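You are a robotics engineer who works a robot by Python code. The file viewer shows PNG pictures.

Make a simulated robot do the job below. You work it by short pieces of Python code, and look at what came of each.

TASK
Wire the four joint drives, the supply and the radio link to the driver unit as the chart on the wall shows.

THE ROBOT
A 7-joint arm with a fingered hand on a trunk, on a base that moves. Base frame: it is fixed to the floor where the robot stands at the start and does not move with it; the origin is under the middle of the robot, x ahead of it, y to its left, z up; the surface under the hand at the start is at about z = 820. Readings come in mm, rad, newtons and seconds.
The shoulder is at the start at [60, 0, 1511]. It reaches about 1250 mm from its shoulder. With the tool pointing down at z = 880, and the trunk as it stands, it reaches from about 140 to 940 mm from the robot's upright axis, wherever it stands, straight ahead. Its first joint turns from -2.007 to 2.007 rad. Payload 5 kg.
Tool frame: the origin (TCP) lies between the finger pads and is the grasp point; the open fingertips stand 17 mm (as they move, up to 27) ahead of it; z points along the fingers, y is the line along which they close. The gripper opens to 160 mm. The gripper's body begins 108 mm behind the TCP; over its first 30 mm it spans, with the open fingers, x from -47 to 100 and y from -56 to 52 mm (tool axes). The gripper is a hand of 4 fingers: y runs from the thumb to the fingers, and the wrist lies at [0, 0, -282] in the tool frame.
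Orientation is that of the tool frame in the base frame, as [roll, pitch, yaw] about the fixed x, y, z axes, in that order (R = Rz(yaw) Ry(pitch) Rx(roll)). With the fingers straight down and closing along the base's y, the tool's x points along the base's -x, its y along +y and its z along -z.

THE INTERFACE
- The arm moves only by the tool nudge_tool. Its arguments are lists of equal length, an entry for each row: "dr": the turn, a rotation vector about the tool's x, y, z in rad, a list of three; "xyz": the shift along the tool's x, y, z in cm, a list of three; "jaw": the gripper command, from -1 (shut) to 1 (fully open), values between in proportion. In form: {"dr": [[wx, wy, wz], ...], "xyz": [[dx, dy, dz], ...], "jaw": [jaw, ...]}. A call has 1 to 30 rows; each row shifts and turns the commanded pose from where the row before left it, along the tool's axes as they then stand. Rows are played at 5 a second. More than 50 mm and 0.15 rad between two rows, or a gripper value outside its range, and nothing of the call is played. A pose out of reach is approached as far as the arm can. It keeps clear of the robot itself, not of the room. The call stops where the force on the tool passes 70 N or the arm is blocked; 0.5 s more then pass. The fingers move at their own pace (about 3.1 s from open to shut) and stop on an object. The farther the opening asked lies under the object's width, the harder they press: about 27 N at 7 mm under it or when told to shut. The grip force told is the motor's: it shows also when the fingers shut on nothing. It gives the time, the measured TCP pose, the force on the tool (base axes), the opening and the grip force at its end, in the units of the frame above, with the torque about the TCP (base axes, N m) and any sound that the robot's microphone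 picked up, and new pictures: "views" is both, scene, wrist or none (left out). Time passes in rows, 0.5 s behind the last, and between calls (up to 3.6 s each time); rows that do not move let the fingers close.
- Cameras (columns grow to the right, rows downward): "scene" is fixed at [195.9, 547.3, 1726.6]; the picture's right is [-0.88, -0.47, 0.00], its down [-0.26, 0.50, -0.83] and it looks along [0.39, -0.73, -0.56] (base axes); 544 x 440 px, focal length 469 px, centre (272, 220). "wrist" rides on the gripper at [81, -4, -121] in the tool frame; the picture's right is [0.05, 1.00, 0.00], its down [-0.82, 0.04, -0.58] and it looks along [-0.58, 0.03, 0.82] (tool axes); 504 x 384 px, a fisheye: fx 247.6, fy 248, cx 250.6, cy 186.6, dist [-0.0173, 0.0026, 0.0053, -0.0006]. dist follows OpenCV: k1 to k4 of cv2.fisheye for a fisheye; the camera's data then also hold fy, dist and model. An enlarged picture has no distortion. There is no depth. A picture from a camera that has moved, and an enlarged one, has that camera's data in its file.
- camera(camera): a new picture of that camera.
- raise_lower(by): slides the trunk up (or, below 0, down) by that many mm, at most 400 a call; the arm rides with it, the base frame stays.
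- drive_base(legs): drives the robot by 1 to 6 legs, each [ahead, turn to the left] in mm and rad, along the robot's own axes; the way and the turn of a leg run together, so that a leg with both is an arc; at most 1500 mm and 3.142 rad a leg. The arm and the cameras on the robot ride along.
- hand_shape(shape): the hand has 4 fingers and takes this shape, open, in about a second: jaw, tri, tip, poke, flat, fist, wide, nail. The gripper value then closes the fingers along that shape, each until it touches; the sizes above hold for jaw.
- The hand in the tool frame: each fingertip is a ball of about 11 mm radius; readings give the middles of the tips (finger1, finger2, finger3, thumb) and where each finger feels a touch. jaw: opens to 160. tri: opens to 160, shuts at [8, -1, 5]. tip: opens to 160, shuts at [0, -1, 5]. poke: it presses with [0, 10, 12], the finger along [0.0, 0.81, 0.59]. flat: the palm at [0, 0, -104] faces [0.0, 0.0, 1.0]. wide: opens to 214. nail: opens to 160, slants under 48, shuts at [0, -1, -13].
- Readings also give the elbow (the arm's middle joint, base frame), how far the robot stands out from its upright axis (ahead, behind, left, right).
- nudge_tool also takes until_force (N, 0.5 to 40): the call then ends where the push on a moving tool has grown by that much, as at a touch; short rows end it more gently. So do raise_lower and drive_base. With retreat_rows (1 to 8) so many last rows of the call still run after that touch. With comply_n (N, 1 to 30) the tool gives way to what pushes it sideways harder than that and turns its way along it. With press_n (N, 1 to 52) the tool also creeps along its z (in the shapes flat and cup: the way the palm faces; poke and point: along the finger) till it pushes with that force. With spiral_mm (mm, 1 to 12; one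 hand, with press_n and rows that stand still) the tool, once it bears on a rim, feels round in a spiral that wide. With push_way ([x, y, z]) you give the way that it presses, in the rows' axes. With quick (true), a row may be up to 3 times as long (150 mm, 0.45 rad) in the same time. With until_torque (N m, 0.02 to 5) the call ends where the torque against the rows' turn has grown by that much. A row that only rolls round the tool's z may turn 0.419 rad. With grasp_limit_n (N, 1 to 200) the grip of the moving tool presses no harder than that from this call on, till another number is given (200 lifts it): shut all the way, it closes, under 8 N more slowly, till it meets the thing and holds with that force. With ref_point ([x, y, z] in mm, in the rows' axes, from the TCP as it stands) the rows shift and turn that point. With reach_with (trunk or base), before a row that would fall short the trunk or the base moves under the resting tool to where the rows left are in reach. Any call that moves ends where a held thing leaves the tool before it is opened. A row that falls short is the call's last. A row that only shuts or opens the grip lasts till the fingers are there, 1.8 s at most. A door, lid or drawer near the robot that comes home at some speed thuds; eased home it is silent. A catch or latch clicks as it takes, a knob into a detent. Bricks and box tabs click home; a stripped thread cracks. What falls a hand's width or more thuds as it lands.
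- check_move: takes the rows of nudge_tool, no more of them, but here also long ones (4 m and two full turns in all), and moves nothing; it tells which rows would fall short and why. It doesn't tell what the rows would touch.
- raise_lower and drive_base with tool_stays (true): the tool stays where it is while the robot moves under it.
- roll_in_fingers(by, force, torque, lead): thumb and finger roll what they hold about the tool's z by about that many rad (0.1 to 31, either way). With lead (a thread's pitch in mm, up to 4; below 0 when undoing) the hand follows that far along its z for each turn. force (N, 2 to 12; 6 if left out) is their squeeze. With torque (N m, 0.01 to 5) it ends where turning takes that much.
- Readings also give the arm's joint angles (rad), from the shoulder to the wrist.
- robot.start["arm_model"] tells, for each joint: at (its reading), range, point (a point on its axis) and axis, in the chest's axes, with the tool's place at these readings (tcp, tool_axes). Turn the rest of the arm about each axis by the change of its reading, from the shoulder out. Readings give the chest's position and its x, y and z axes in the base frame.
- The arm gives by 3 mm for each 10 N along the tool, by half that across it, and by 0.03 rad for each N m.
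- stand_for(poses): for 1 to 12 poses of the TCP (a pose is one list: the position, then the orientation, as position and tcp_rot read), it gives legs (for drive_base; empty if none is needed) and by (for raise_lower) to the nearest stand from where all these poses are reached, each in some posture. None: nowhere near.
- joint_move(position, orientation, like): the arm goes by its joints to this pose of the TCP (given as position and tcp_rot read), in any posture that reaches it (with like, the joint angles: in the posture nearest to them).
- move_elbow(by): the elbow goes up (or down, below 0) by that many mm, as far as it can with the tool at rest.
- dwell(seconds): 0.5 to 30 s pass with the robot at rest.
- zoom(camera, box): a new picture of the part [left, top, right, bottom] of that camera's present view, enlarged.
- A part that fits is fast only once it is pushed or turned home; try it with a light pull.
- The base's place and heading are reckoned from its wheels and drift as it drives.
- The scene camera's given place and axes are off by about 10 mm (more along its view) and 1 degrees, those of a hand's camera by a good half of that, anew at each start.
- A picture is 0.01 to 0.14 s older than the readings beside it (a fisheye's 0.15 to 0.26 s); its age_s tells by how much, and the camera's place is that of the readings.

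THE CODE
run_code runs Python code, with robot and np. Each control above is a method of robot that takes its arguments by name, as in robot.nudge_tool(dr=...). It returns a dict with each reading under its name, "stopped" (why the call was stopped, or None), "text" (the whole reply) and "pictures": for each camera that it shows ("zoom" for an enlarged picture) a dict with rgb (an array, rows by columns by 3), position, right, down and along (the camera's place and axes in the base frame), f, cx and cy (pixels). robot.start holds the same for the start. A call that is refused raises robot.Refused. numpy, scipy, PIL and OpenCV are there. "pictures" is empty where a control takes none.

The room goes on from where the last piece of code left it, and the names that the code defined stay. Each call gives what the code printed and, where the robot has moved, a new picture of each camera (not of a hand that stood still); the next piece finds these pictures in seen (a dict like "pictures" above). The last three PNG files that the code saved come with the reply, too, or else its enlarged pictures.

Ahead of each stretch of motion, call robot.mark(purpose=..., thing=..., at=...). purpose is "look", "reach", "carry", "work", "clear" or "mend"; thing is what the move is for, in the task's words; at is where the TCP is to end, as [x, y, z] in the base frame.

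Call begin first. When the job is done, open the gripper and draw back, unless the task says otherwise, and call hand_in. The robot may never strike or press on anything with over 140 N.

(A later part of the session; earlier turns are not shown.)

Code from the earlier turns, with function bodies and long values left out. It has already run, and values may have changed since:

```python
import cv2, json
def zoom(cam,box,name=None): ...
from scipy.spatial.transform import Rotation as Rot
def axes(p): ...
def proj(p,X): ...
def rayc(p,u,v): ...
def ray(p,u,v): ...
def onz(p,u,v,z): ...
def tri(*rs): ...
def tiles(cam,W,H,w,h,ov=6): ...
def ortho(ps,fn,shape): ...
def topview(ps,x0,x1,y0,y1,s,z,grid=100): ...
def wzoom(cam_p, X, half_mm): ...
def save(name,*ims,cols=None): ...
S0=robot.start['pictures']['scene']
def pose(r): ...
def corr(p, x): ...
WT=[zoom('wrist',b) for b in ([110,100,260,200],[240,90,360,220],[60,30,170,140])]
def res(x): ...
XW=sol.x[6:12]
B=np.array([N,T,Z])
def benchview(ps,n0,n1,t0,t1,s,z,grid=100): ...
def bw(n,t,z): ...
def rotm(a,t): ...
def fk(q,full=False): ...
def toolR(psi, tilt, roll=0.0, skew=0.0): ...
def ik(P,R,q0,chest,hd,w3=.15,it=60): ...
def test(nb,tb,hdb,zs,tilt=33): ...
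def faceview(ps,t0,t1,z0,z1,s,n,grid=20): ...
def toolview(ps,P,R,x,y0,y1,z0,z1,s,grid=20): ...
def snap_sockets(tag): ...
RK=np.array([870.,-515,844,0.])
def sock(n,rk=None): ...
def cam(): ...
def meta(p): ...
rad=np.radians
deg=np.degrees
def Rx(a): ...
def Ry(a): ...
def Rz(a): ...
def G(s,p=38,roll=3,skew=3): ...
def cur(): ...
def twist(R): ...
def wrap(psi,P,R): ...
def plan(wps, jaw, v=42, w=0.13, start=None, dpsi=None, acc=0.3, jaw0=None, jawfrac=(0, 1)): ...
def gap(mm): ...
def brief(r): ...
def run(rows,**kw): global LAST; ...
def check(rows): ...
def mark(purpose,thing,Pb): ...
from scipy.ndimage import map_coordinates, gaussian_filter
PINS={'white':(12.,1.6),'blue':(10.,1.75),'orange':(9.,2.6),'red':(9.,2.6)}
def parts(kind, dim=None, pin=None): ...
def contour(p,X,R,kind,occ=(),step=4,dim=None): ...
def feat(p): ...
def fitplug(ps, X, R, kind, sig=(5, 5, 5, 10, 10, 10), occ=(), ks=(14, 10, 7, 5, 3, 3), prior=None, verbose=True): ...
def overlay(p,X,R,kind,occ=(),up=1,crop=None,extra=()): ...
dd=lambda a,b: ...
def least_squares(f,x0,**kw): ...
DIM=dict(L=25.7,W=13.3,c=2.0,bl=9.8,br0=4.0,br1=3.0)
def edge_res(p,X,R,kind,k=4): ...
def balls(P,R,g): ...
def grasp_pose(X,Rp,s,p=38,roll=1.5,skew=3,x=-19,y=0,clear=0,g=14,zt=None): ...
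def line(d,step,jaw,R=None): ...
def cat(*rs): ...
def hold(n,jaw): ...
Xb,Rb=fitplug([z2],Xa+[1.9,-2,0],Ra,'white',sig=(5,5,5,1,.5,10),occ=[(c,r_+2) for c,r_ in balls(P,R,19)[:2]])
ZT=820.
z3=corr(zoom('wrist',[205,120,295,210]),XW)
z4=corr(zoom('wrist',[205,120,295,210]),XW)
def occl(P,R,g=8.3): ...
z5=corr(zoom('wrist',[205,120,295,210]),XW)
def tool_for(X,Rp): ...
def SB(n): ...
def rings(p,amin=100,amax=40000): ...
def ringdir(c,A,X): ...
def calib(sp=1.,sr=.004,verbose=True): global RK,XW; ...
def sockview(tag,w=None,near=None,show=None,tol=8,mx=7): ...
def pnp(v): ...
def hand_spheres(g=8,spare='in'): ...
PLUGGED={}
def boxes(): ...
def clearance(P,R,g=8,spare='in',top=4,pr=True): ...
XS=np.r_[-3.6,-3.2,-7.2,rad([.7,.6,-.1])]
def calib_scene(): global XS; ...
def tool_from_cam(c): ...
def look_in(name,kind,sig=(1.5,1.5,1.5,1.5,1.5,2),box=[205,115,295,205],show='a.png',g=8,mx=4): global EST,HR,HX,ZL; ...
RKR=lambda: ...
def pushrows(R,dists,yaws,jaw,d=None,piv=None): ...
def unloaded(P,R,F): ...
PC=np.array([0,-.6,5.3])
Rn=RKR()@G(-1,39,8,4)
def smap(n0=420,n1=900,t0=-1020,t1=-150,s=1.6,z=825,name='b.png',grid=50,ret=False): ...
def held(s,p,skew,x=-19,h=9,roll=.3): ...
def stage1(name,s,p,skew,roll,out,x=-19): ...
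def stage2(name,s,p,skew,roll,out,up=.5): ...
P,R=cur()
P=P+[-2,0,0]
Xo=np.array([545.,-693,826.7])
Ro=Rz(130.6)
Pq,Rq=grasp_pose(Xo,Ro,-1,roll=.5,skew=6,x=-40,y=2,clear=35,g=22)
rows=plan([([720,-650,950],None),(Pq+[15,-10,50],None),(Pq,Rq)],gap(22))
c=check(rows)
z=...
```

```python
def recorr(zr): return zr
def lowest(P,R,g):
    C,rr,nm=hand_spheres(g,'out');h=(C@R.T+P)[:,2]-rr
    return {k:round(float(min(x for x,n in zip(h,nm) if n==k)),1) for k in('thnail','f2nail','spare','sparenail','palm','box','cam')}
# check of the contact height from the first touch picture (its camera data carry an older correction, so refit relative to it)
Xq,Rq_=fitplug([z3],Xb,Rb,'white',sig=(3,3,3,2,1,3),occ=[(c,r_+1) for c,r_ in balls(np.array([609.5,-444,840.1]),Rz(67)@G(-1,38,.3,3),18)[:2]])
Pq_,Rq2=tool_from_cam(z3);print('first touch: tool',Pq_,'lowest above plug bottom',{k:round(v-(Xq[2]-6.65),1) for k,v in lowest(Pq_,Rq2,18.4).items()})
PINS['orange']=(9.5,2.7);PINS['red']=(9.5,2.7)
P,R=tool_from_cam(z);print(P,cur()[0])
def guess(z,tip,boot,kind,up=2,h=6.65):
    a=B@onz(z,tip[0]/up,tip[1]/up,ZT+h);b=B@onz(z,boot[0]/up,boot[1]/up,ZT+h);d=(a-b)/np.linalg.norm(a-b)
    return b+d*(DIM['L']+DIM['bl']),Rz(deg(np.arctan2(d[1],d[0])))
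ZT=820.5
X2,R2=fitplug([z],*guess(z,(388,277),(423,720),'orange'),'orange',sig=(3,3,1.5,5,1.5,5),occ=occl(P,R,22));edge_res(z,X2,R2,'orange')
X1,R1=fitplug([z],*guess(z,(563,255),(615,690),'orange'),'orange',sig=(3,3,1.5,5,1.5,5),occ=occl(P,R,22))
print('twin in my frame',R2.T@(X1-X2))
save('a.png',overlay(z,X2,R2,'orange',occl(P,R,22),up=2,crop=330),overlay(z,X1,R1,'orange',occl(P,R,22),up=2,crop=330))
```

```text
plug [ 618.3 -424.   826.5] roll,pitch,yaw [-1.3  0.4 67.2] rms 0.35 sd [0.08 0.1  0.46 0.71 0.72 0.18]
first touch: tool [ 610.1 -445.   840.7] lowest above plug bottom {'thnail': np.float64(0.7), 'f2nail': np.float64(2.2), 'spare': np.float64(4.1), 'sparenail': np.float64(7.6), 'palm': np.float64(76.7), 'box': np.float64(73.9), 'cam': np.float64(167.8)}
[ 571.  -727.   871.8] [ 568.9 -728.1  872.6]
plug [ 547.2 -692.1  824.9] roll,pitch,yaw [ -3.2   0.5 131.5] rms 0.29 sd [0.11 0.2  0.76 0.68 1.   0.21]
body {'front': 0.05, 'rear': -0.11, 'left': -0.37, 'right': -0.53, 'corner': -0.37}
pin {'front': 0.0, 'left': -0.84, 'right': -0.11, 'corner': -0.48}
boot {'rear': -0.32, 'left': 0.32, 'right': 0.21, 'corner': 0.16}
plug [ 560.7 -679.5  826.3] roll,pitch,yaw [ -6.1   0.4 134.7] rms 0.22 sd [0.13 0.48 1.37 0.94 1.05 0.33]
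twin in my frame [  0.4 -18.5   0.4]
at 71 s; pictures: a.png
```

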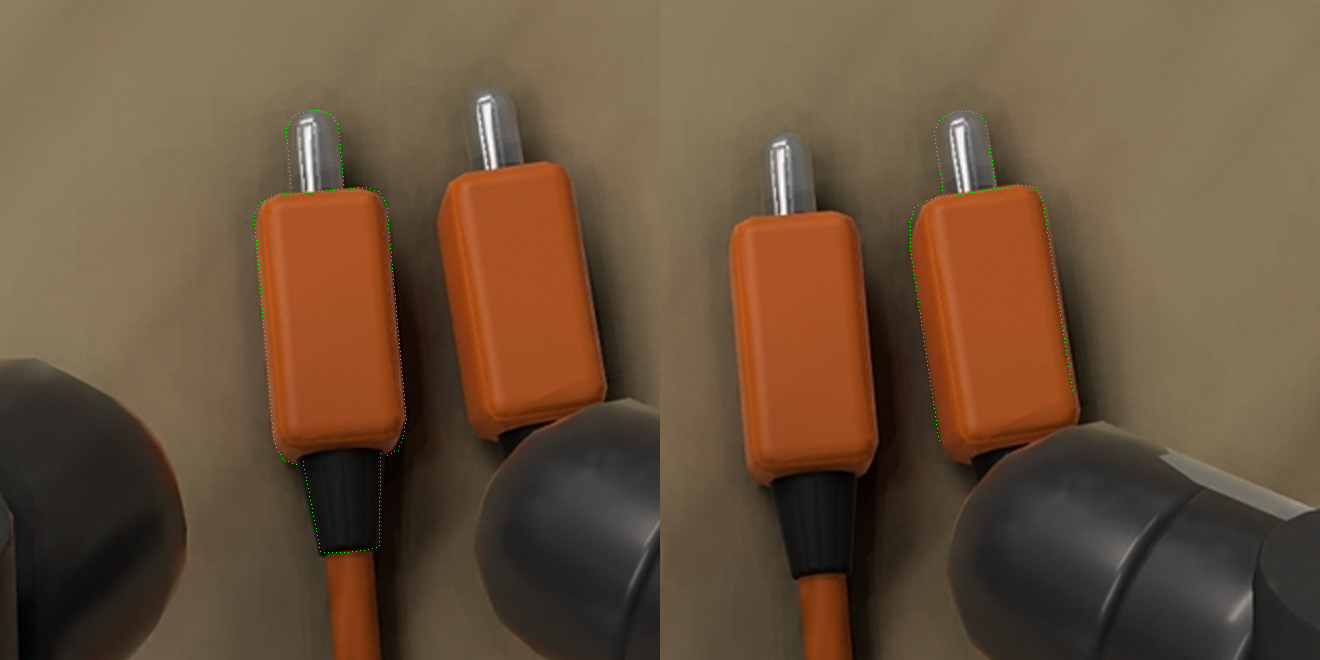

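```python
DIMS={'white':dict(L=25.6,W=13.1,c=2.2,bl=9.8,br0=4.15,br1=2.9),'orange':dict(L=25.6,W=13.0,c=2.2,bl=9.8,br0=4.45,br1=3.1)}
DIMS['red']=DIMS['orange'];DIMS['blue']=dict(DIMS['white'],br0=4.3,br1=3.0);PINS['white']=(13.8,1.7);PINS['orange']=PINS['red']=(9.4,2.6)
_parts=parts
def parts(kind,dim=None,pin=None):
    v=_parts(kind,DIMS[kind]);pl,pr=PINS[kind];a=np.linspace(0,2*np.pi,20,endpoint=False);ring=lambda x,r:np.c_[np.full(20,x),r*np.cos(a),r*np.sin(a)]
    h=min(pr*1.15,2.7);v[1]=np.r_[ring(0,pr),ring(pl-h,pr),ring(pl-h*.5,pr*.87),ring(pl-h*.15,pr*.55),ring(pl,pr*.25)];return v
X2,R2=fitplug([z],X2+[0,0,1],Rz(131.5),'orange',sig=(3,3,1,2,1,5),occ=occl(P,R,22));edge_res(z,X2,R2,'orange')
def gpose(X,Rp,s,p=38,roll=.3,skew=10,x=-19,y=0,clear=0,g=18,zt=None):
    zt=X[2]-6.6 if zt is None else zt
    Ry_=Rz(deg(np.arctan2(Rp[1,0],Rp[0,0])));R=Ry_@G(s,p,roll,skew);P=X+Ry_@np.array([x,y,0])-R@PC
    lo=lowest(P,R,g);P[2]+=zt+clear+.7-min(lo['thnail'],lo['f2nail']);return P,R
W_=[gpose(X2,R2,-1,skew=4,x=-44,y=10.3,clear=12,g=22),gpose(X2,R2,-1,skew=4,x=-44,y=10.3,clear=.5,g=22),gpose(X2,R2,-1,skew=5,x=-36,y=4,clear=.5,g=22),gpose(X2,R2,-1,skew=7,x=-31,y=-3,clear=.5,g=22),gpose(X2,R2,-1,skew=10,x=-19,y=-.5,clear=.3,g=22)]
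for p_,r_ in W_: print(p_,'spare',p_+r_@np.array([-30.3,124,-14.5]),lowest(p_,r_,22))
rows=cat(plan(W_[:2],gap(22),start=(P,R),v=12),plan(W_[2:],gap(22),start=W_[1],v=4,acc=.5))
r=run(rows)
z=corr(zoom('wrist',[200,105,320,215]),XW);save('a.png',cv2.resize(z['rgb'],None,fx=2,fy=2))
```

```text
plug [ 547.2 -692.1  825.4] roll,pitch,yaw [ -2.4  -0.2 131.4] rms 0.28 sd [0.08 0.14 0.57 0.74 0.81 0.18]
body {'front': 0.05, 'rear': 0.32, 'left': -0.13, 'right': -0.42, 'corner': -0.11}
pin {'front': 0.21, 'left': -0.74, 'right': -0.05, 'corner': -0.21}
boot {'front': -0.45, 'rear': -0.21, 'left': 0.0, 'right': 0.03}
[ 571.1 -734.1  851.4] spare [ 689.5 -684.8  844.8] {'thnail': 831.5, 'f2nail': 832.7, 'spare': 833.8, 'sparenail': 837.2, 'palm': 907.9, 'box': 904.8, 'cam': 998.6}
[ 571.1 -734.1  839.9] spare [ 689.5 -684.8  833.3] {'thnail': 820.0, 'f2nail': 821.2, 'spare': 822.3, 'sparenail': 825.7, 'palm': 896.4, 'box': 893.3, 'cam': 987.1}
[ 570.4 -724.   839.9] spare [ 689.7 -676.7  833.3] {'thnail': 820.0, 'f2nail': 821.2, 'spare': 822.3, 'sparenail': 825.7, 'palm': 896.4, 'box': 893.3, 'cam': 987.1}
[ 572.3 -715.7  839.9] spare [ 693.2 -672.6  833.3] {'thnail': 820.0, 'f2nail': 821.2, 'spare': 822.3, 'sparenail': 825.7, 'palm': 896.4, 'box': 893.3, 'cam': 987.1}
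[ 562.4 -708.5  839.7] spare [ 685.3 -671.8  833.1] {'thnail': 819.8, 'f2nail': 821.0, 'spare': 822.1, 'sparenail': 825.5, 'palm': 896.2, 'box': 893.1, 'cam': 986.9}
t 74.2 P [ 562.1 -709.2  842.6] psi -58.4 F [0.1 0.3 0.7] gap 21.7 0.1 q [ 0.92  1.41  0.34  1.11 -0.28  1.34 -1.31] ch 1346.7 stopped: None
   > joints allow a turn about the tool's z of: [4.887, -1.92]
at 74 s; pictures: scene, wrist, a.png
```

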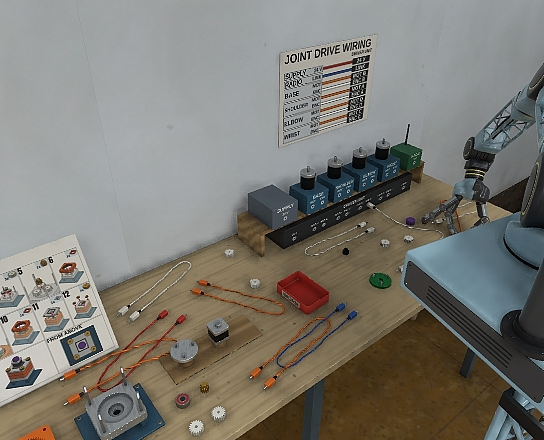

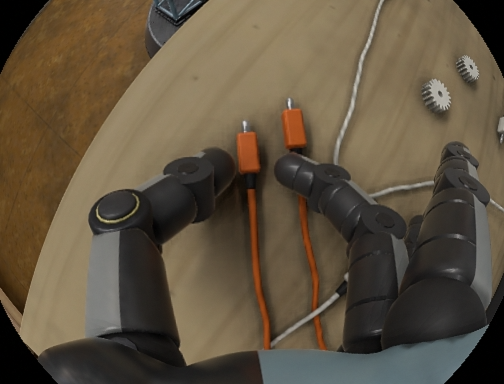

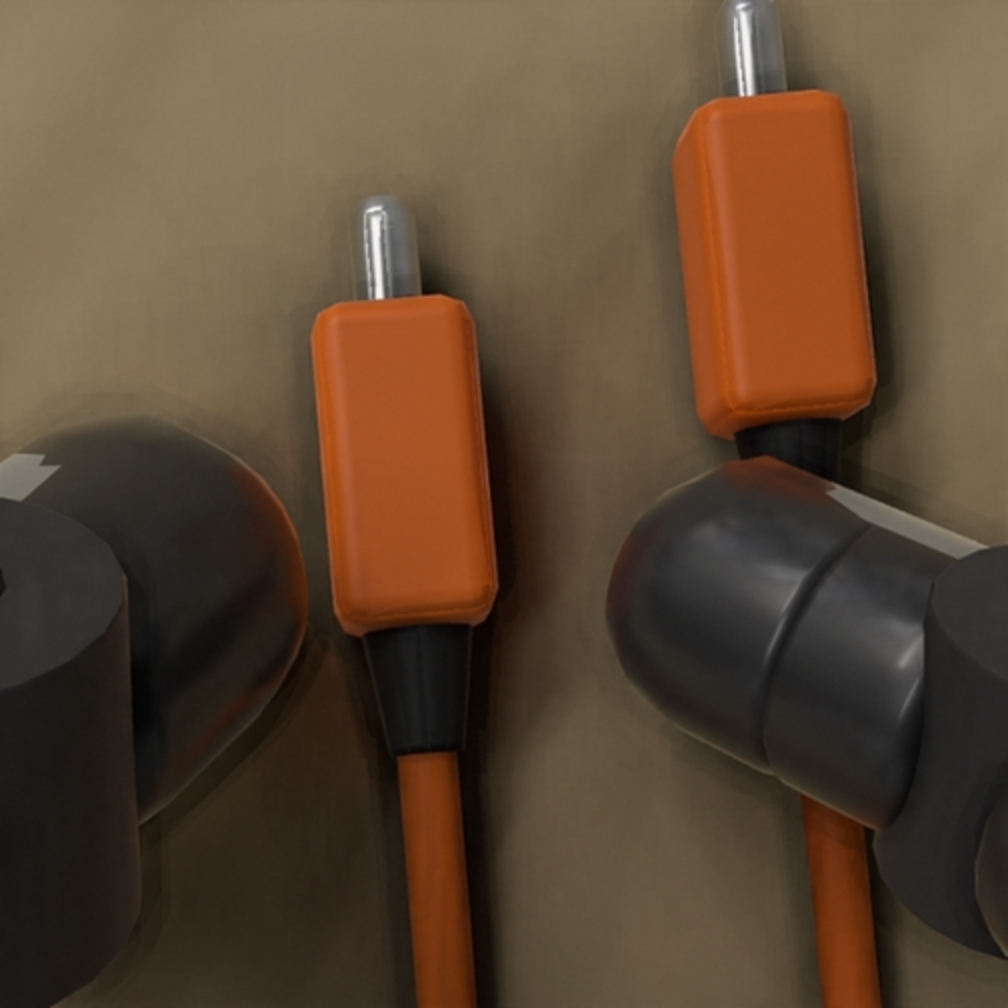

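```python
P,R=tool_from_cam(z);print(P)
X2,R2=fitplug([z],*guess(z,(383,195),(428,753),'orange'),'orange',sig=(3,3,3,2,1,5),occ=occl(P,R,22))
print('now above table',{k:round(v-(X2[2]-6.6),1) for k,v in lowest(P,R,22).items()})
Pg,Rg=gpose(X2,R2,-1,x=-18.5,clear=-.8,g=18);print(Pg-P)
r=run(cat(plan([(Pg+[0,0,1.5],Rg),(Pg,Rg)],gap(18),start=(P,R),v=3,acc=.6),hold(2,gap(18))))
z=corr(zoom('wrist',[205,115,295,205]),XW);save('a.png',cv2.resize(z['rgb'],None,fx=2,fy=2))
P,R=tool_from_cam(z);X2b,R2b=fitplug([z],X2,R2,'orange',sig=(3,3,3,2,1,5),occ=occl(P,R,18));print({k:round(v-(X2b[2]-6.6),1) for k,v in lowest(P,R,18).items()})
```

```text
[ 562.8 -710.2  842.5]
plug [ 544.2 -689.6  827.7] roll,pitch,yaw [ -2.5   0.3 128. ] rms 0.34 sd [0.07 0.1  0.47 0.92 0.81 0.18]
now above table {'thnail': np.float64(1.5), 'f2nail': np.float64(2.7), 'spare': np.float64(3.9), 'sparenail': np.float64(7.3), 'palm': np.float64(77.6), 'box': np.float64(74.5), 'cam': np.float64(168.5)}
[-5.2  3.4 -1.6]
t 75.6 P [ 556.4 -705.7  839.8] psi -61.8 F [-0.6  0.5  3. ] gap 17.4 0.2 q [ 0.93  1.4   0.34  1.14 -0.26  1.31 -1.28] ch 1346.7 stopped: None
   > mean force: [0.08, 0.83, 1.96]
   > touch: [-, -, -, [-8.1, -23.9, 19.4]]
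   > joints allow a turn about the tool's z of: [4.887, -2.094]
plug [ 545.2 -688.4  828. ] roll,pitch,yaw [ -5.    0.3 128.5] rms 0.27 sd [0.05 0.08 0.38 0.83 0.81 0.16]
{'thnail': np.float64(-1.7), 'f2nail': np.float64(-0.5), 'spare': np.float64(0.7), 'sparenail': np.float64(4.1), 'palm': np.float64(74.5), 'box': np.float64(71.4), 'cam': np.float64(165.3)}
at 76 s; pictures: scene, wrist, a.png
```

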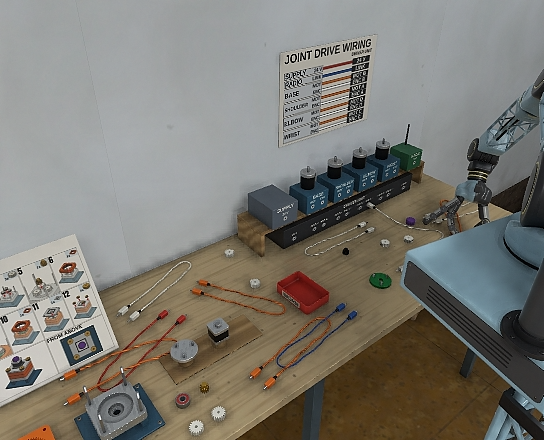

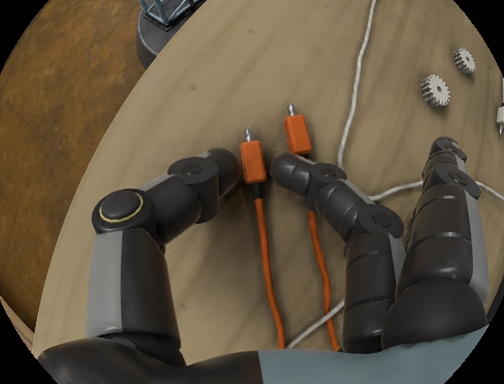

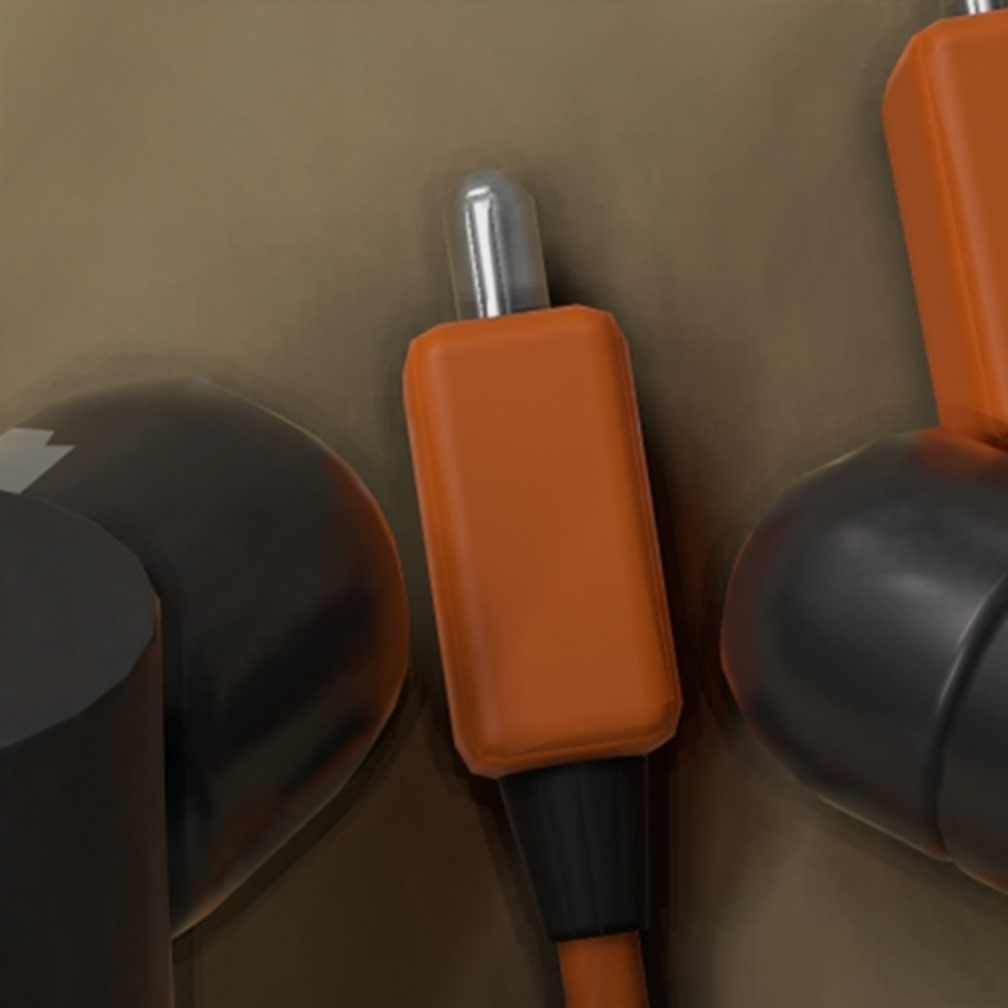

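```python
ZG=z;edge_res(z,X2b,R2b,'orange');o1=overlay(z,X2b,R2b,'orange',occl(P,R,18),up=2)
HX=R.T@(X2b-[0,0,1.5]-P);HR=R.T@R2b
mark('carry','orange motor cable, first plug to MOT D',SB('lDM')-[25,0,0])
r=run(cat(hold(3,-1),plan([(P+[12,-12,70],R)],-1,start=(P,R),v=18)),grasp_limit_n=20);print(r['fingertips'])
z=corr(zoom('wrist',[205,115,295,205]),XW);P,R=tool_from_cam(z)
Xh,Rh=fitplug([z],P+R@HX,R@HR,'orange',sig=(3,3,3,3,3,4),occ=occl(P,R));print(R.T@(Xh-P),R.T@Rh[:,0]*100,HX,HR[:,0]*100)
save('a.png',o1,overlay(z,Xh,Rh,'orange',occl(P,R),up=2))
save('b.png',overlay(corr(wzoom(corr(S0,XS),B.T@P,60),XS),Xh,Rh,'orange',up=2))
```

```text
body {'front': 0.09, 'rear': -0.12, 'left': -0.48, 'right': -0.03, 'corner': -0.09}
pin {'front': 0.28, 'left': -0.48, 'right': 0.0, 'corner': -0.04}
boot {'rear': 0.03, 'left': 0.0, 'right': 0.03}
t 78.6 P [ 569.5 -717.3  910.7] psi -61.6 F [ 0.  -0.5 -0.2] gap 8.3 9.0 q [ 0.94  1.3   0.36  1.16 -0.24  1.38 -1.27] ch 1346.7 stopped: None
   > touch: [-, [-1.6, 6.1, 7.4], -, [-1.4, -7.2, 7.7]]
   > joints allow a turn about the tool's z of: [4.887, -2.094]
[[29.8, 97.1, 4.5], [0.4, 13.7, 5.6], [-29.5, 95.5, 3.5], [0.1, -16.9, 3.9]]
plug [ 556.8 -698.1  893.8] roll,pitch,yaw [ -1.8   0.2 124.6] rms 0.32 sd [0.07 0.12 0.53 1.2  1.86 0.17]
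[ 7.3 -2.1 26.7] [ 78.2 -11.3  61.3] [ 8.3 -2.8 23.1] [ 77.2 -18.   61. ]
at 79 s; pictures: scene, wrist, b.png
```

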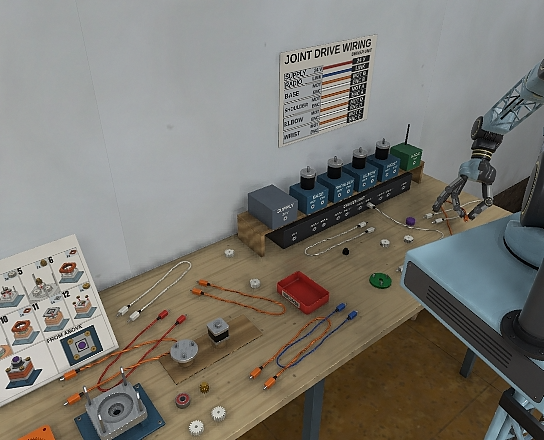

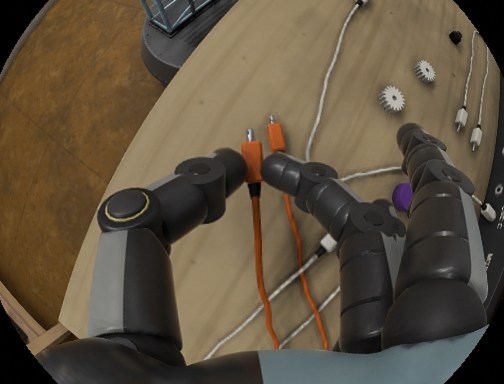

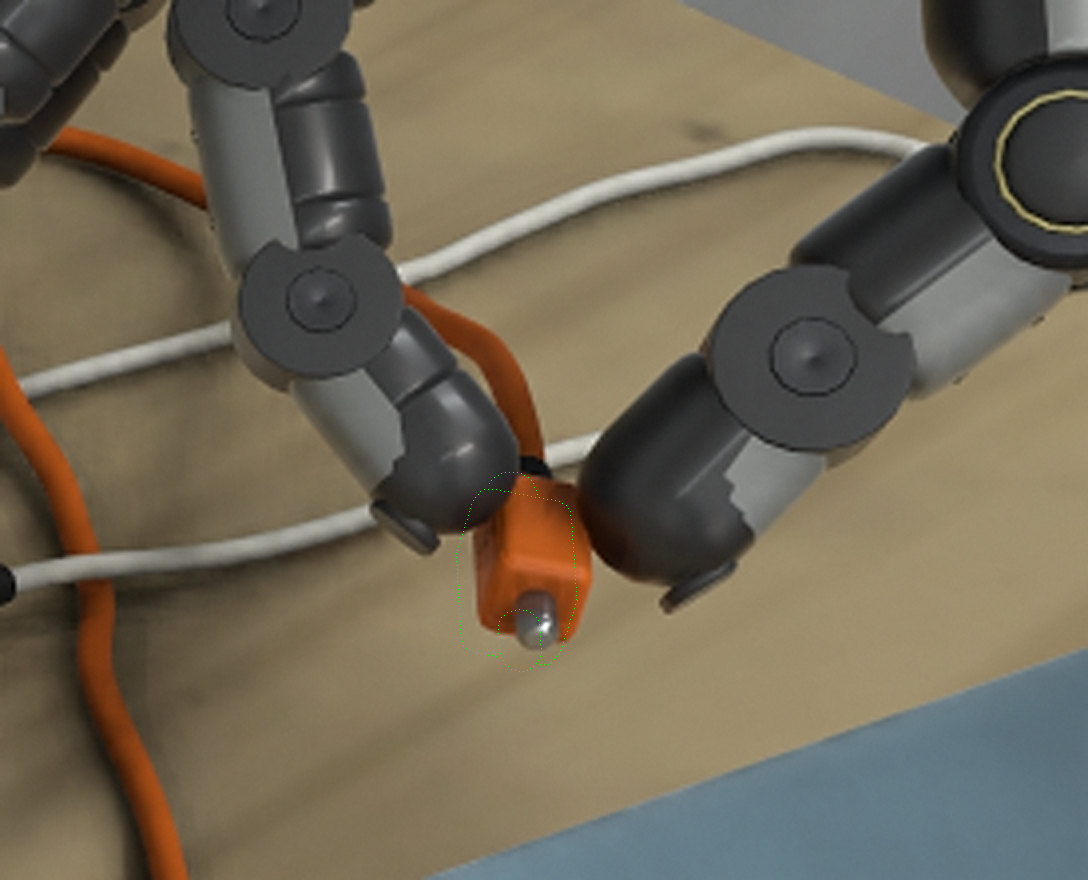

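View /workdir/runs/start0/a.png

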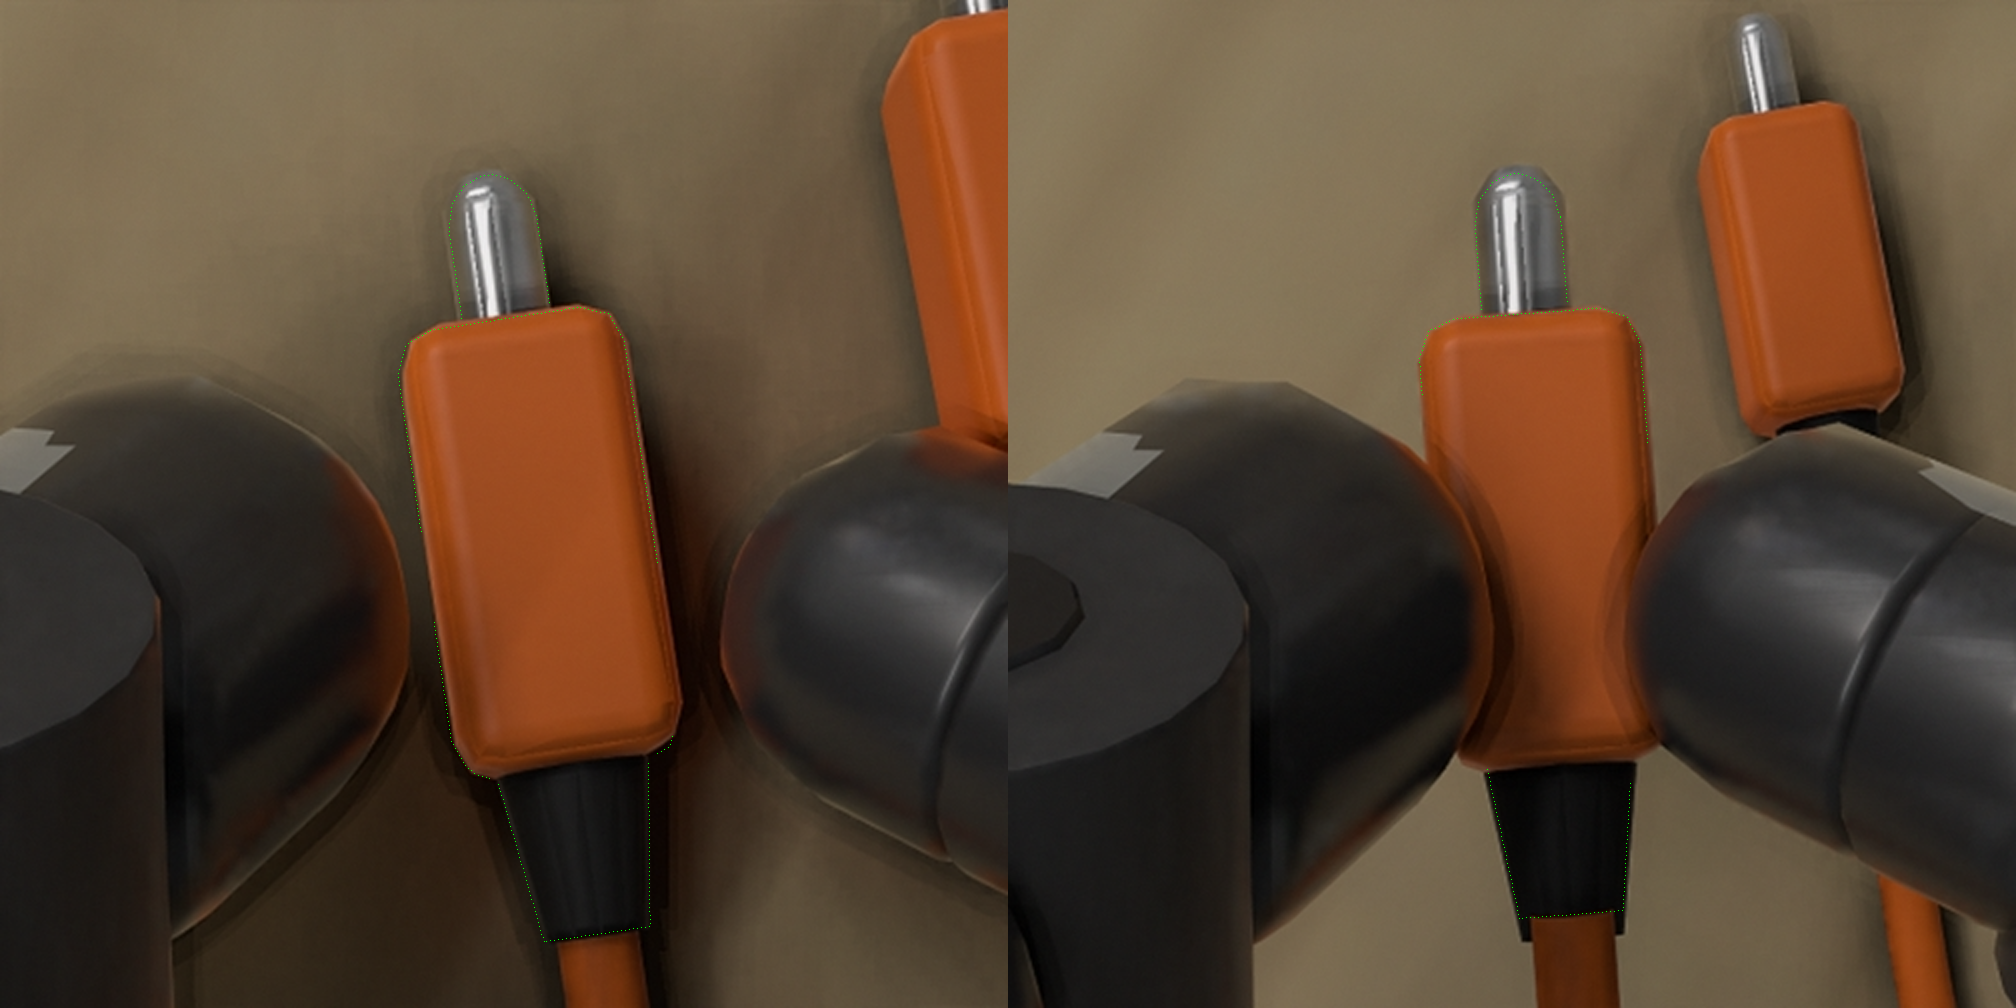

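```python
def occl(P,R,g=8.3):
    o=[]
    for a,b,r_ in(((0,g/2+10.5,6),(0,g/2+30,-16),11),((0,-g/2-13,4.3),(0,-g/2-24,-18),13),((0,g/2+30,-16),(0,58,-53),12),((0,-g/2-24,-18),(0,-60,-50),14)):
        for f_ in(0,.33,.66,1): o.append((P+R@(np.array(a)*(1-f_)+np.array(b)*f_),r_+1.2))
    return o
_contour=contour
def contour(p,X,R,kind,occ=(),step=4,dim=None):
    d=DIMS[kind];o=R.T@(p['position']-X);out=[]
    for c in _contour(p,X,R,kind,occ,step):
        i,Q,q,nr=c
        if i==2 and Q[0]<-d['L']-d['bl']+.05 and abs(Q[1])<d['br1']*.93: continue
        if i==1 and (B@(R@Q+X))[0]>RK[0]-.8 and RK[1]-400<(B@X)[1]<RK[1]+400: continue
        out.append(c)
    return out
def search(p,C,kk):
    F=feat(p);q=np.array([c[2] for c in C]);nr=np.array([c[3] for c in C]);I=np.array([c[0] for c in C]);ss=np.arange(-kk-1,kk+1.01,.25)
    pts=q[:,None]+nr[:,None]*ss[None,:,None]-.5
    v=np.stack([map_coordinates(F[...,ch],[pts[...,1],pts[...,0]],order=1,mode='nearest') for ch in range(4)],-1)
    v[I==1,:,0]*=.25
    g=np.linalg.norm(v[:,8:]-v[:,:-8],axis=2);s2=ss[4:-4];j=(g*np.exp(-.5*(s2/kk/1.2)**2)).argmax(1)
    return q,nr,s2[j],g[np.arange(len(j)),j],I
def fitplug(ps,X,R,kind,sig=(5,5,5,10,10,10),occ=(),ks=(14,10,7,5,3,3),prior=None,verbose=True):
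    Xp,Rp=prior or (X,R);sig=np.array(sig,float);cen=np.array([-13.,0,0])
    def un(x): Rn=Rp@Rot.from_rotvec(rad(x[3:])).as_matrix();return Xp+Rp@cen+x[:3]-Rn@cen,Rn
    x=np.r_[X+R@cen-Xp-Rp@cen,deg(Rot.from_matrix(Rp.T@R).as_rotvec())]
    for k in ks:
        X,R=un(x);M=[]
        for p in ps:
            h,w=p['rgb'].shape[:2];sc=p['f']/np.linalg.norm(B.T@X-p['position'])
            C=contour(p,B.T@X,B.T@R,kind,[(B.T@c,r) for c,r in occ],step=max(1.5,sc*.4));C=[c for c in C if 3<c[2][0]<w-3 and 3<c[2][1]<h-3]
            if not C: continue
            q,nr,off,gm,I=search(p,C,max(2.,k*sc/8));M.append((p,np.array([c[1] for c in C]),q+nr*off[:,None],nr,np.clip((gm-.03)/.12,0,1),sc))
        def res(x):
            X,R=un(x);r=[x/sig]
            for p,Q,q,nr,wt,sc in M:
                e=((proj(p,(Q@R.T+X)@B)-q)*nr).sum(1)/max(1.,.15*sc);f=max(.7,k/4);e=np.sign(e)*f*np.sqrt(np.log1p((e/f)**2));r.append(e*wt*.4)
            return np.concatenate(r)
        s=least_squares(res,x);x=s.x
    X,R=un(x);sd=np.sqrt(np.diag(np.linalg.inv(s.jac.T@s.jac)))
    if verbose: print('plug',X,'rpy',Rot.from_matrix(R).as_euler('xyz',degrees=True),'rms %.2f'%np.sqrt(2*s.cost/len(s.fun)),'sd',np.array2string(sd,precision=2))
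    return X,R
def edge_res(p,X,R,kind,occ=(),k=6):
    C=contour(p,B.T@X,B.T@R,kind,[(B.T@c,r) for c,r in occ],step=2);q,nr,off,gm,I=search(p,C,k);e=off/(p['f']/np.linalg.norm(B.T@X-p['position']))
    o=np.array([R.T@B@axes(p).T@np.r_[n,0] for n in nr])
    print(*[nm+str({a:round(float(np.median(e[(I==i)&m])),2) for a,m in(('F',o[:,0]>.9),('B',o[:,0]<-.9),('L',o[:,1]>.95),('R',o[:,1]<-.95),('c',abs(o[:,0]*o[:,1])>.35)) if ((I==i)&m).any()}) for i,nm in enumerate(('body','pin','boot'))])
PINS['orange']=PINS['red']=(9.6,2.7)
for nm,zz,kind,X_,g_ in(('white',z3,'white',Xq,18.4),('orange',ZG,'orange',X2b,17.4)):
    Pz,Rz_=tool_from_cam(zz);zt=lowest(Pz,Rz_,g_)['thnail']-.5
    yaw=67.2 if kind=='white' else 128.5
    X_,R_=fitplug([zz],np.r_[X_[:2],zt+6.55],Rz(yaw),kind,sig=(3,3,.05,.3,.3,3),occ=occl(Pz,Rz_,g_));edge_res(zz,X_,R_,kind,occl(Pz,Rz_,g_))
    X_,R_=fitplug([zz],X_,R_,kind,sig=(3,3,3,3,2,3),occ=occl(Pz,Rz_,g_));print('  table by plug',X_[2]-6.55,'by nail',zt)
```

```text
plug [ 618.3 -423.9  826.7] rpy [ 0.2  0.  67.3] rms 0.27 sd [0.04 0.07 0.05 0.26 0.29 0.2 ]
body{'F': 0.06, 'B': 0.36, 'L': 0.03, 'R': 0.03, 'c': 0.09} pin{'F': 0.27, 'L': -0.39, 'R': -0.26, 'c': 0.06} boot{'B': 0.72, 'L': 0.45, 'R': 0.36}
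plug [ 618.  -424.3  828.6] rpy [-0.8  0.5 67.3] rms 0.26 sd [0.08 0.11 0.52 0.86 1.1  0.2 ]
  table by plug 822.0209474448798 by nail 820.1
plug [ 544.7 -688.1  825.8] rpy [ -0.   0. 129.] rms 0.20 sd [0.05 0.06 0.05 0.26 0.29 0.19]
body{'F': 0.03, 'B': 0.03, 'L': 0.0, 'R': 0.0, 'c': 0.03} pin{'F': 0.15, 'L': -0.72, 'R': -0.24, 'c': 0.09} boot{'B': 0.69, 'L': 0.06, 'R': 0.27}
plug [ 544.9 -687.3  823.2] rpy [ -2.5   0.5 128.7] rms 0.25 sd [0.08 0.14 0.62 0.89 1.21 0.2 ]
  table by plug 816.695948297573 by nail 819.2
at 79 s; pictures: none, as the robot has not moved
```

```python
def blen(p,X,R):
    # apparent body length (mm, at the assumed pose) from front and rear top edges
    F=feat(p);o=[]
    for x0 in(0,-25.6):
        xs=np.arange(-2.5,2.5,.02)+x0;es=[]
        for y in (np.r_[np.linspace(-4,-3,5),np.linspace(3,4,5)] if x0==0 else np.linspace(-2.5,2.5,10)):
            uv=proj(p,(np.c_[xs,np.full(len(xs),y),np.full(len(xs),4.4)]@R.T+X)@B)-.5
            v=np.stack([map_coordinates(gaussian_filter(p['rgb'][...,ch].astype(float),.7),[uv[:,1],uv[:,0]],order=1) for ch in range(3)],-1)
            g=np.linalg.norm(v[12:]-v[:-12],axis=1);j=g.argmax();m=g>g[j]*.6;m&=abs(np.arange(len(g))-j)<20
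            es.append((xs[6:-6][m]*g[m]).sum()/g[m].sum())
        o.append(np.median(es))
    return o[0]-o[1]
def atheight(zz,X,R,kind,h,g):
    P,Rt=tool_from_cam(zz);X=X+R[:,2]*((P+Rt@PC-X)@R[:,2]-h)
    return fitplug([zz],X,R,kind,sig=(3,3,.05,.5,.3,4),occ=occl(P,Rt,g),verbose=False)
for nm,zz,kind,X_,yaw,g_ in(('w table',z3,'white',Xq,67.2,18.4),('w closed',z4,'white',Xq+[-.5,-1.5,0],67.2,8.3),('w lifted',z5,'white',np.array([622.1,-434.5,898.2]),66.9,8.3),('o table',ZG,'orange',X2b,128.5,17.4),('o lifted',z,'orange',Xh,124.6,8.3)):
    X_,R_=atheight(zz,X_,Rz(yaw),kind,9.6,g_);print(nm,'%.2f'%blen(zz,X_,R_),Rot.from_matrix(R_).as_euler('xyz',degrees=True))
Xh,Rh=X_,R_;P,R=tool_from_cam(z);print(R.T@(Xh-P),R.T@Rh[:,0]*100)
```

```text
w table 26.07 [ 0.3  0.  67.3]
w closed 26.10 [ 0.   0.  67.4]
w lifted 26.13 [ 0. -0. 67.]
o table 26.14 [ -0.   0. 129.]
o lifted 26.18 [ -0.1  -0.  125. ]
[ 8.5 -2.4 24.1] [ 78.4 -11.9  61. ]
at 79 s; pictures: none, as the robot has not moved
```

```python
for k in DIMS: DIMS[k]=dict(DIMS[k],L=26.,W=13.3,bl=10.1)
DIM=dict(DIMS['white']);PINS['white']=(14.,1.72);PINS['orange']=PINS['red']=(9.7,2.72)
H0=9.1
def inhand(zz,kind,g=8.3,X=None,Rp=None,show=None):
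    # pose of the held plug in the tool frame: sideways, lengthways and yaw from the picture, height from its apparent length
    global HX,HR
    P,R=tool_from_cam(zz);X=P+R@HX if X is None else X;Rp=R@HR if Rp is None else Rp
    for it in range(2):
        Xn,Rn=fitplug([zz],X,Rp,kind,sig=(3,3,3,.5,.4,4),occ=occl(P,R,g),verbose=False,ks=(14,10,7,5,3) if it==0 else(4,3))
        d=B@zz['position']-Xn;d/=np.linalg.norm(d);h=(P+R@PC-Xn)@Rn[:,2];Xn=Xn+d*(h-H0)/(d@Rn[:,2]);X,Rp=Xn,Rn
    c=X-13*Rp[:,0];Lb=blen(zz,X,Rp);dist=np.linalg.norm(B@zz['position']-c);rise=dist*(Lb/26.03-1)
    HX=R.T@(X-P);HR=R.T@Rp
    print('in hand',HX,'axis',HR[:,0]*100,'pinch x %.1f'%((PC-HX)@HR[:,0]),'rise by length %.2f'%rise)
    if show: save(show,overlay(zz,X,Rp,kind,occl(P,R,g),up=2))
    return X,Rp,P,R
def look_in(name,kind,box=[205,112,295,202],show='a.png',mx=4):
    global EST,ZL,EL
    v=sockview(name,near=name,mx=mx);EL=pnp(v);ZL=corr(corr(zoom('wrist',box),XW),EL)
    X,Rp,P,R=inhand(ZL,kind);EST=(P,R)
    print('tip-socket',np.array2string(X+PINS[kind][0]*Rp[:,0]-SB(name),precision=2),'rpy',Rot.from_matrix(Rp).as_euler('xyz',degrees=True))
    if show: save(show,overlay(ZL,X,Rp,kind,occl(P,R),up=2,extra=[SB(name)]))
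    return X,Rp
Xh,Rh,P,R=inhand(z,'orange',X=Xh,Rp=Rh)
for roll in(12,16,19,22): print(roll,end='');clearance(*tool_for(SB('lDM')+[-2.5,0,0],RKR()@Rx(-roll)))
Pt,Rt=tool_for(SB('lDM')+[-9.7-8,0,0],RKR()@Rx(-19))
rows=plan([([650,-720,985],None),([745,-690,960],None),(Pt+[-25,0,18],Rt),(Pt,Rt)],-1,v=35,start=(P,R));c=check(rows)
if 'every row is in reach' in c['text']:
    r=run(rows);Xh,Rh=look_in('lDM','orange')
```

```text
in hand [ 8.7 -2.4 23.6] axis [ 78.4 -12.   60.9] pinch x -18.2 rise by length 0.30
12   clear: sparenail/driver -2.3, spare/driver -2.1, thnail/driver 4.0, th/driver 6.3
16   clear: spare/driver -0.0, sparenail/driver 3.5, thnail/driver 4.0, spare/drv-180 6.1
19   clear: spare/driver 3.0, spare/drv-180 3.4, thnail/driver 4.0, th/driver 6.3
22   clear: spare/drv-180 0.5, thnail/driver 4.0, th/BlCE 4.7, th/PlCE 5.8
22 rows: every row is in reach
fingertips at the last pose, as now bent (base frame): [[465.0, -1027.0, 904.0], [485.0, -954.0, 856.0], [420.0, -1012.0, 867.0], [499.0, -929.0, 848.0]]
t 81.6 P [ 654.9 -719.4  984.1] psi 229.7 F [-0.1 -0.4 -0.1] gap 0.1 8.8 q [ 1.24  1.08  0.53  1.66  0.4   0.62 -0.78] ch 1349.1 stopped: stopped in row 13: the held thing left the tool; the commanded pose is now the measured one
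   > joints allow a turn about the tool's z of: [4.189, -3.316]
   > heard: thud
   > stopped in row 13: the held thing left the tool; the commanded pose is now the measured one
pnp ['lCM', 'lDE', 'lDM', 'lL', 'uWE', 'uWM'] cost 1.3 shift [0.3 1.  0.5] turn [-0.11 -0.05  0.06]
in hand [ 9.8 -2.2 24.5] axis [78.7 -7.8 61.1] pinch x -19.6 rise by length -9.56
tip-socket [-194.1   -36.44  125.41] rpy [-10.7  -0.1  50.4]
at 82 s; pictures: scene, wrist, a.png
```

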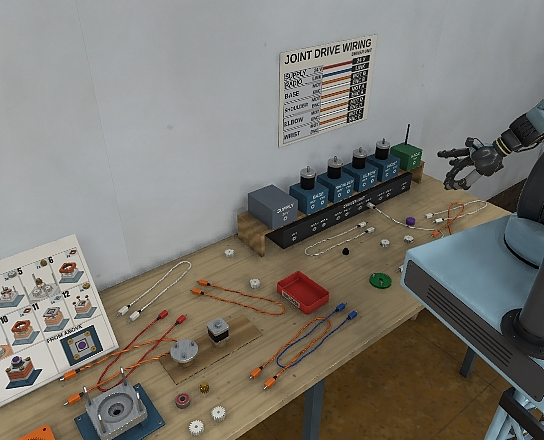

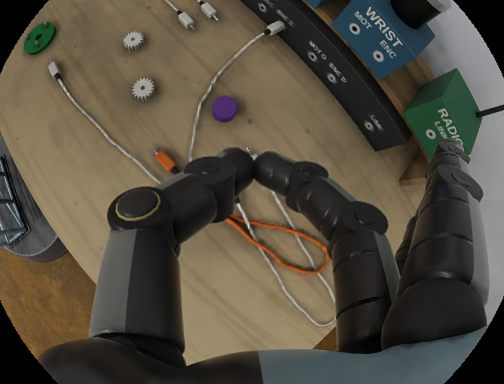

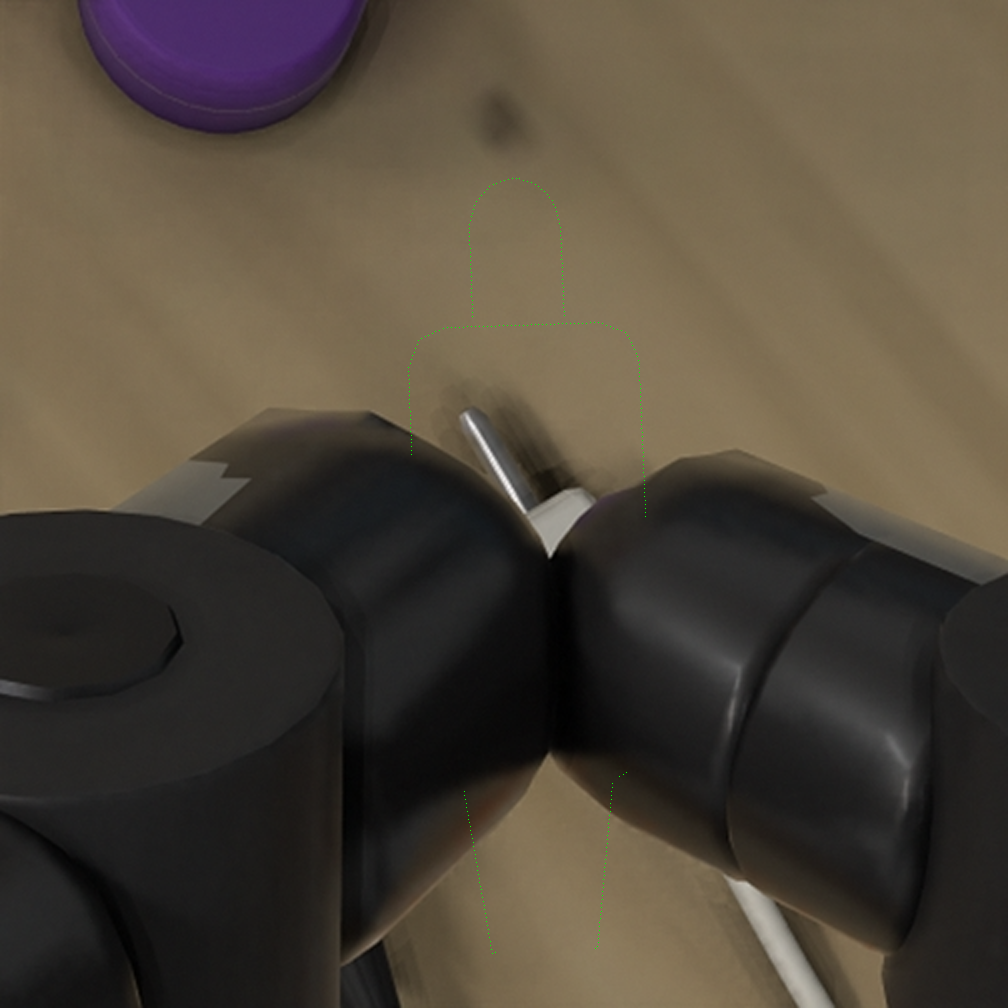

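```python
smap(n0=520,n1=900,t0=-1000,t1=-450,s=2.4)
save('a.png',cv2.resize(wzoom(corr(S0,XS),bw(640,-730,825),110)['rgb'],None,fx=2,fy=2))
```

```text
at 82 s; pictures: b.png, a.png
```

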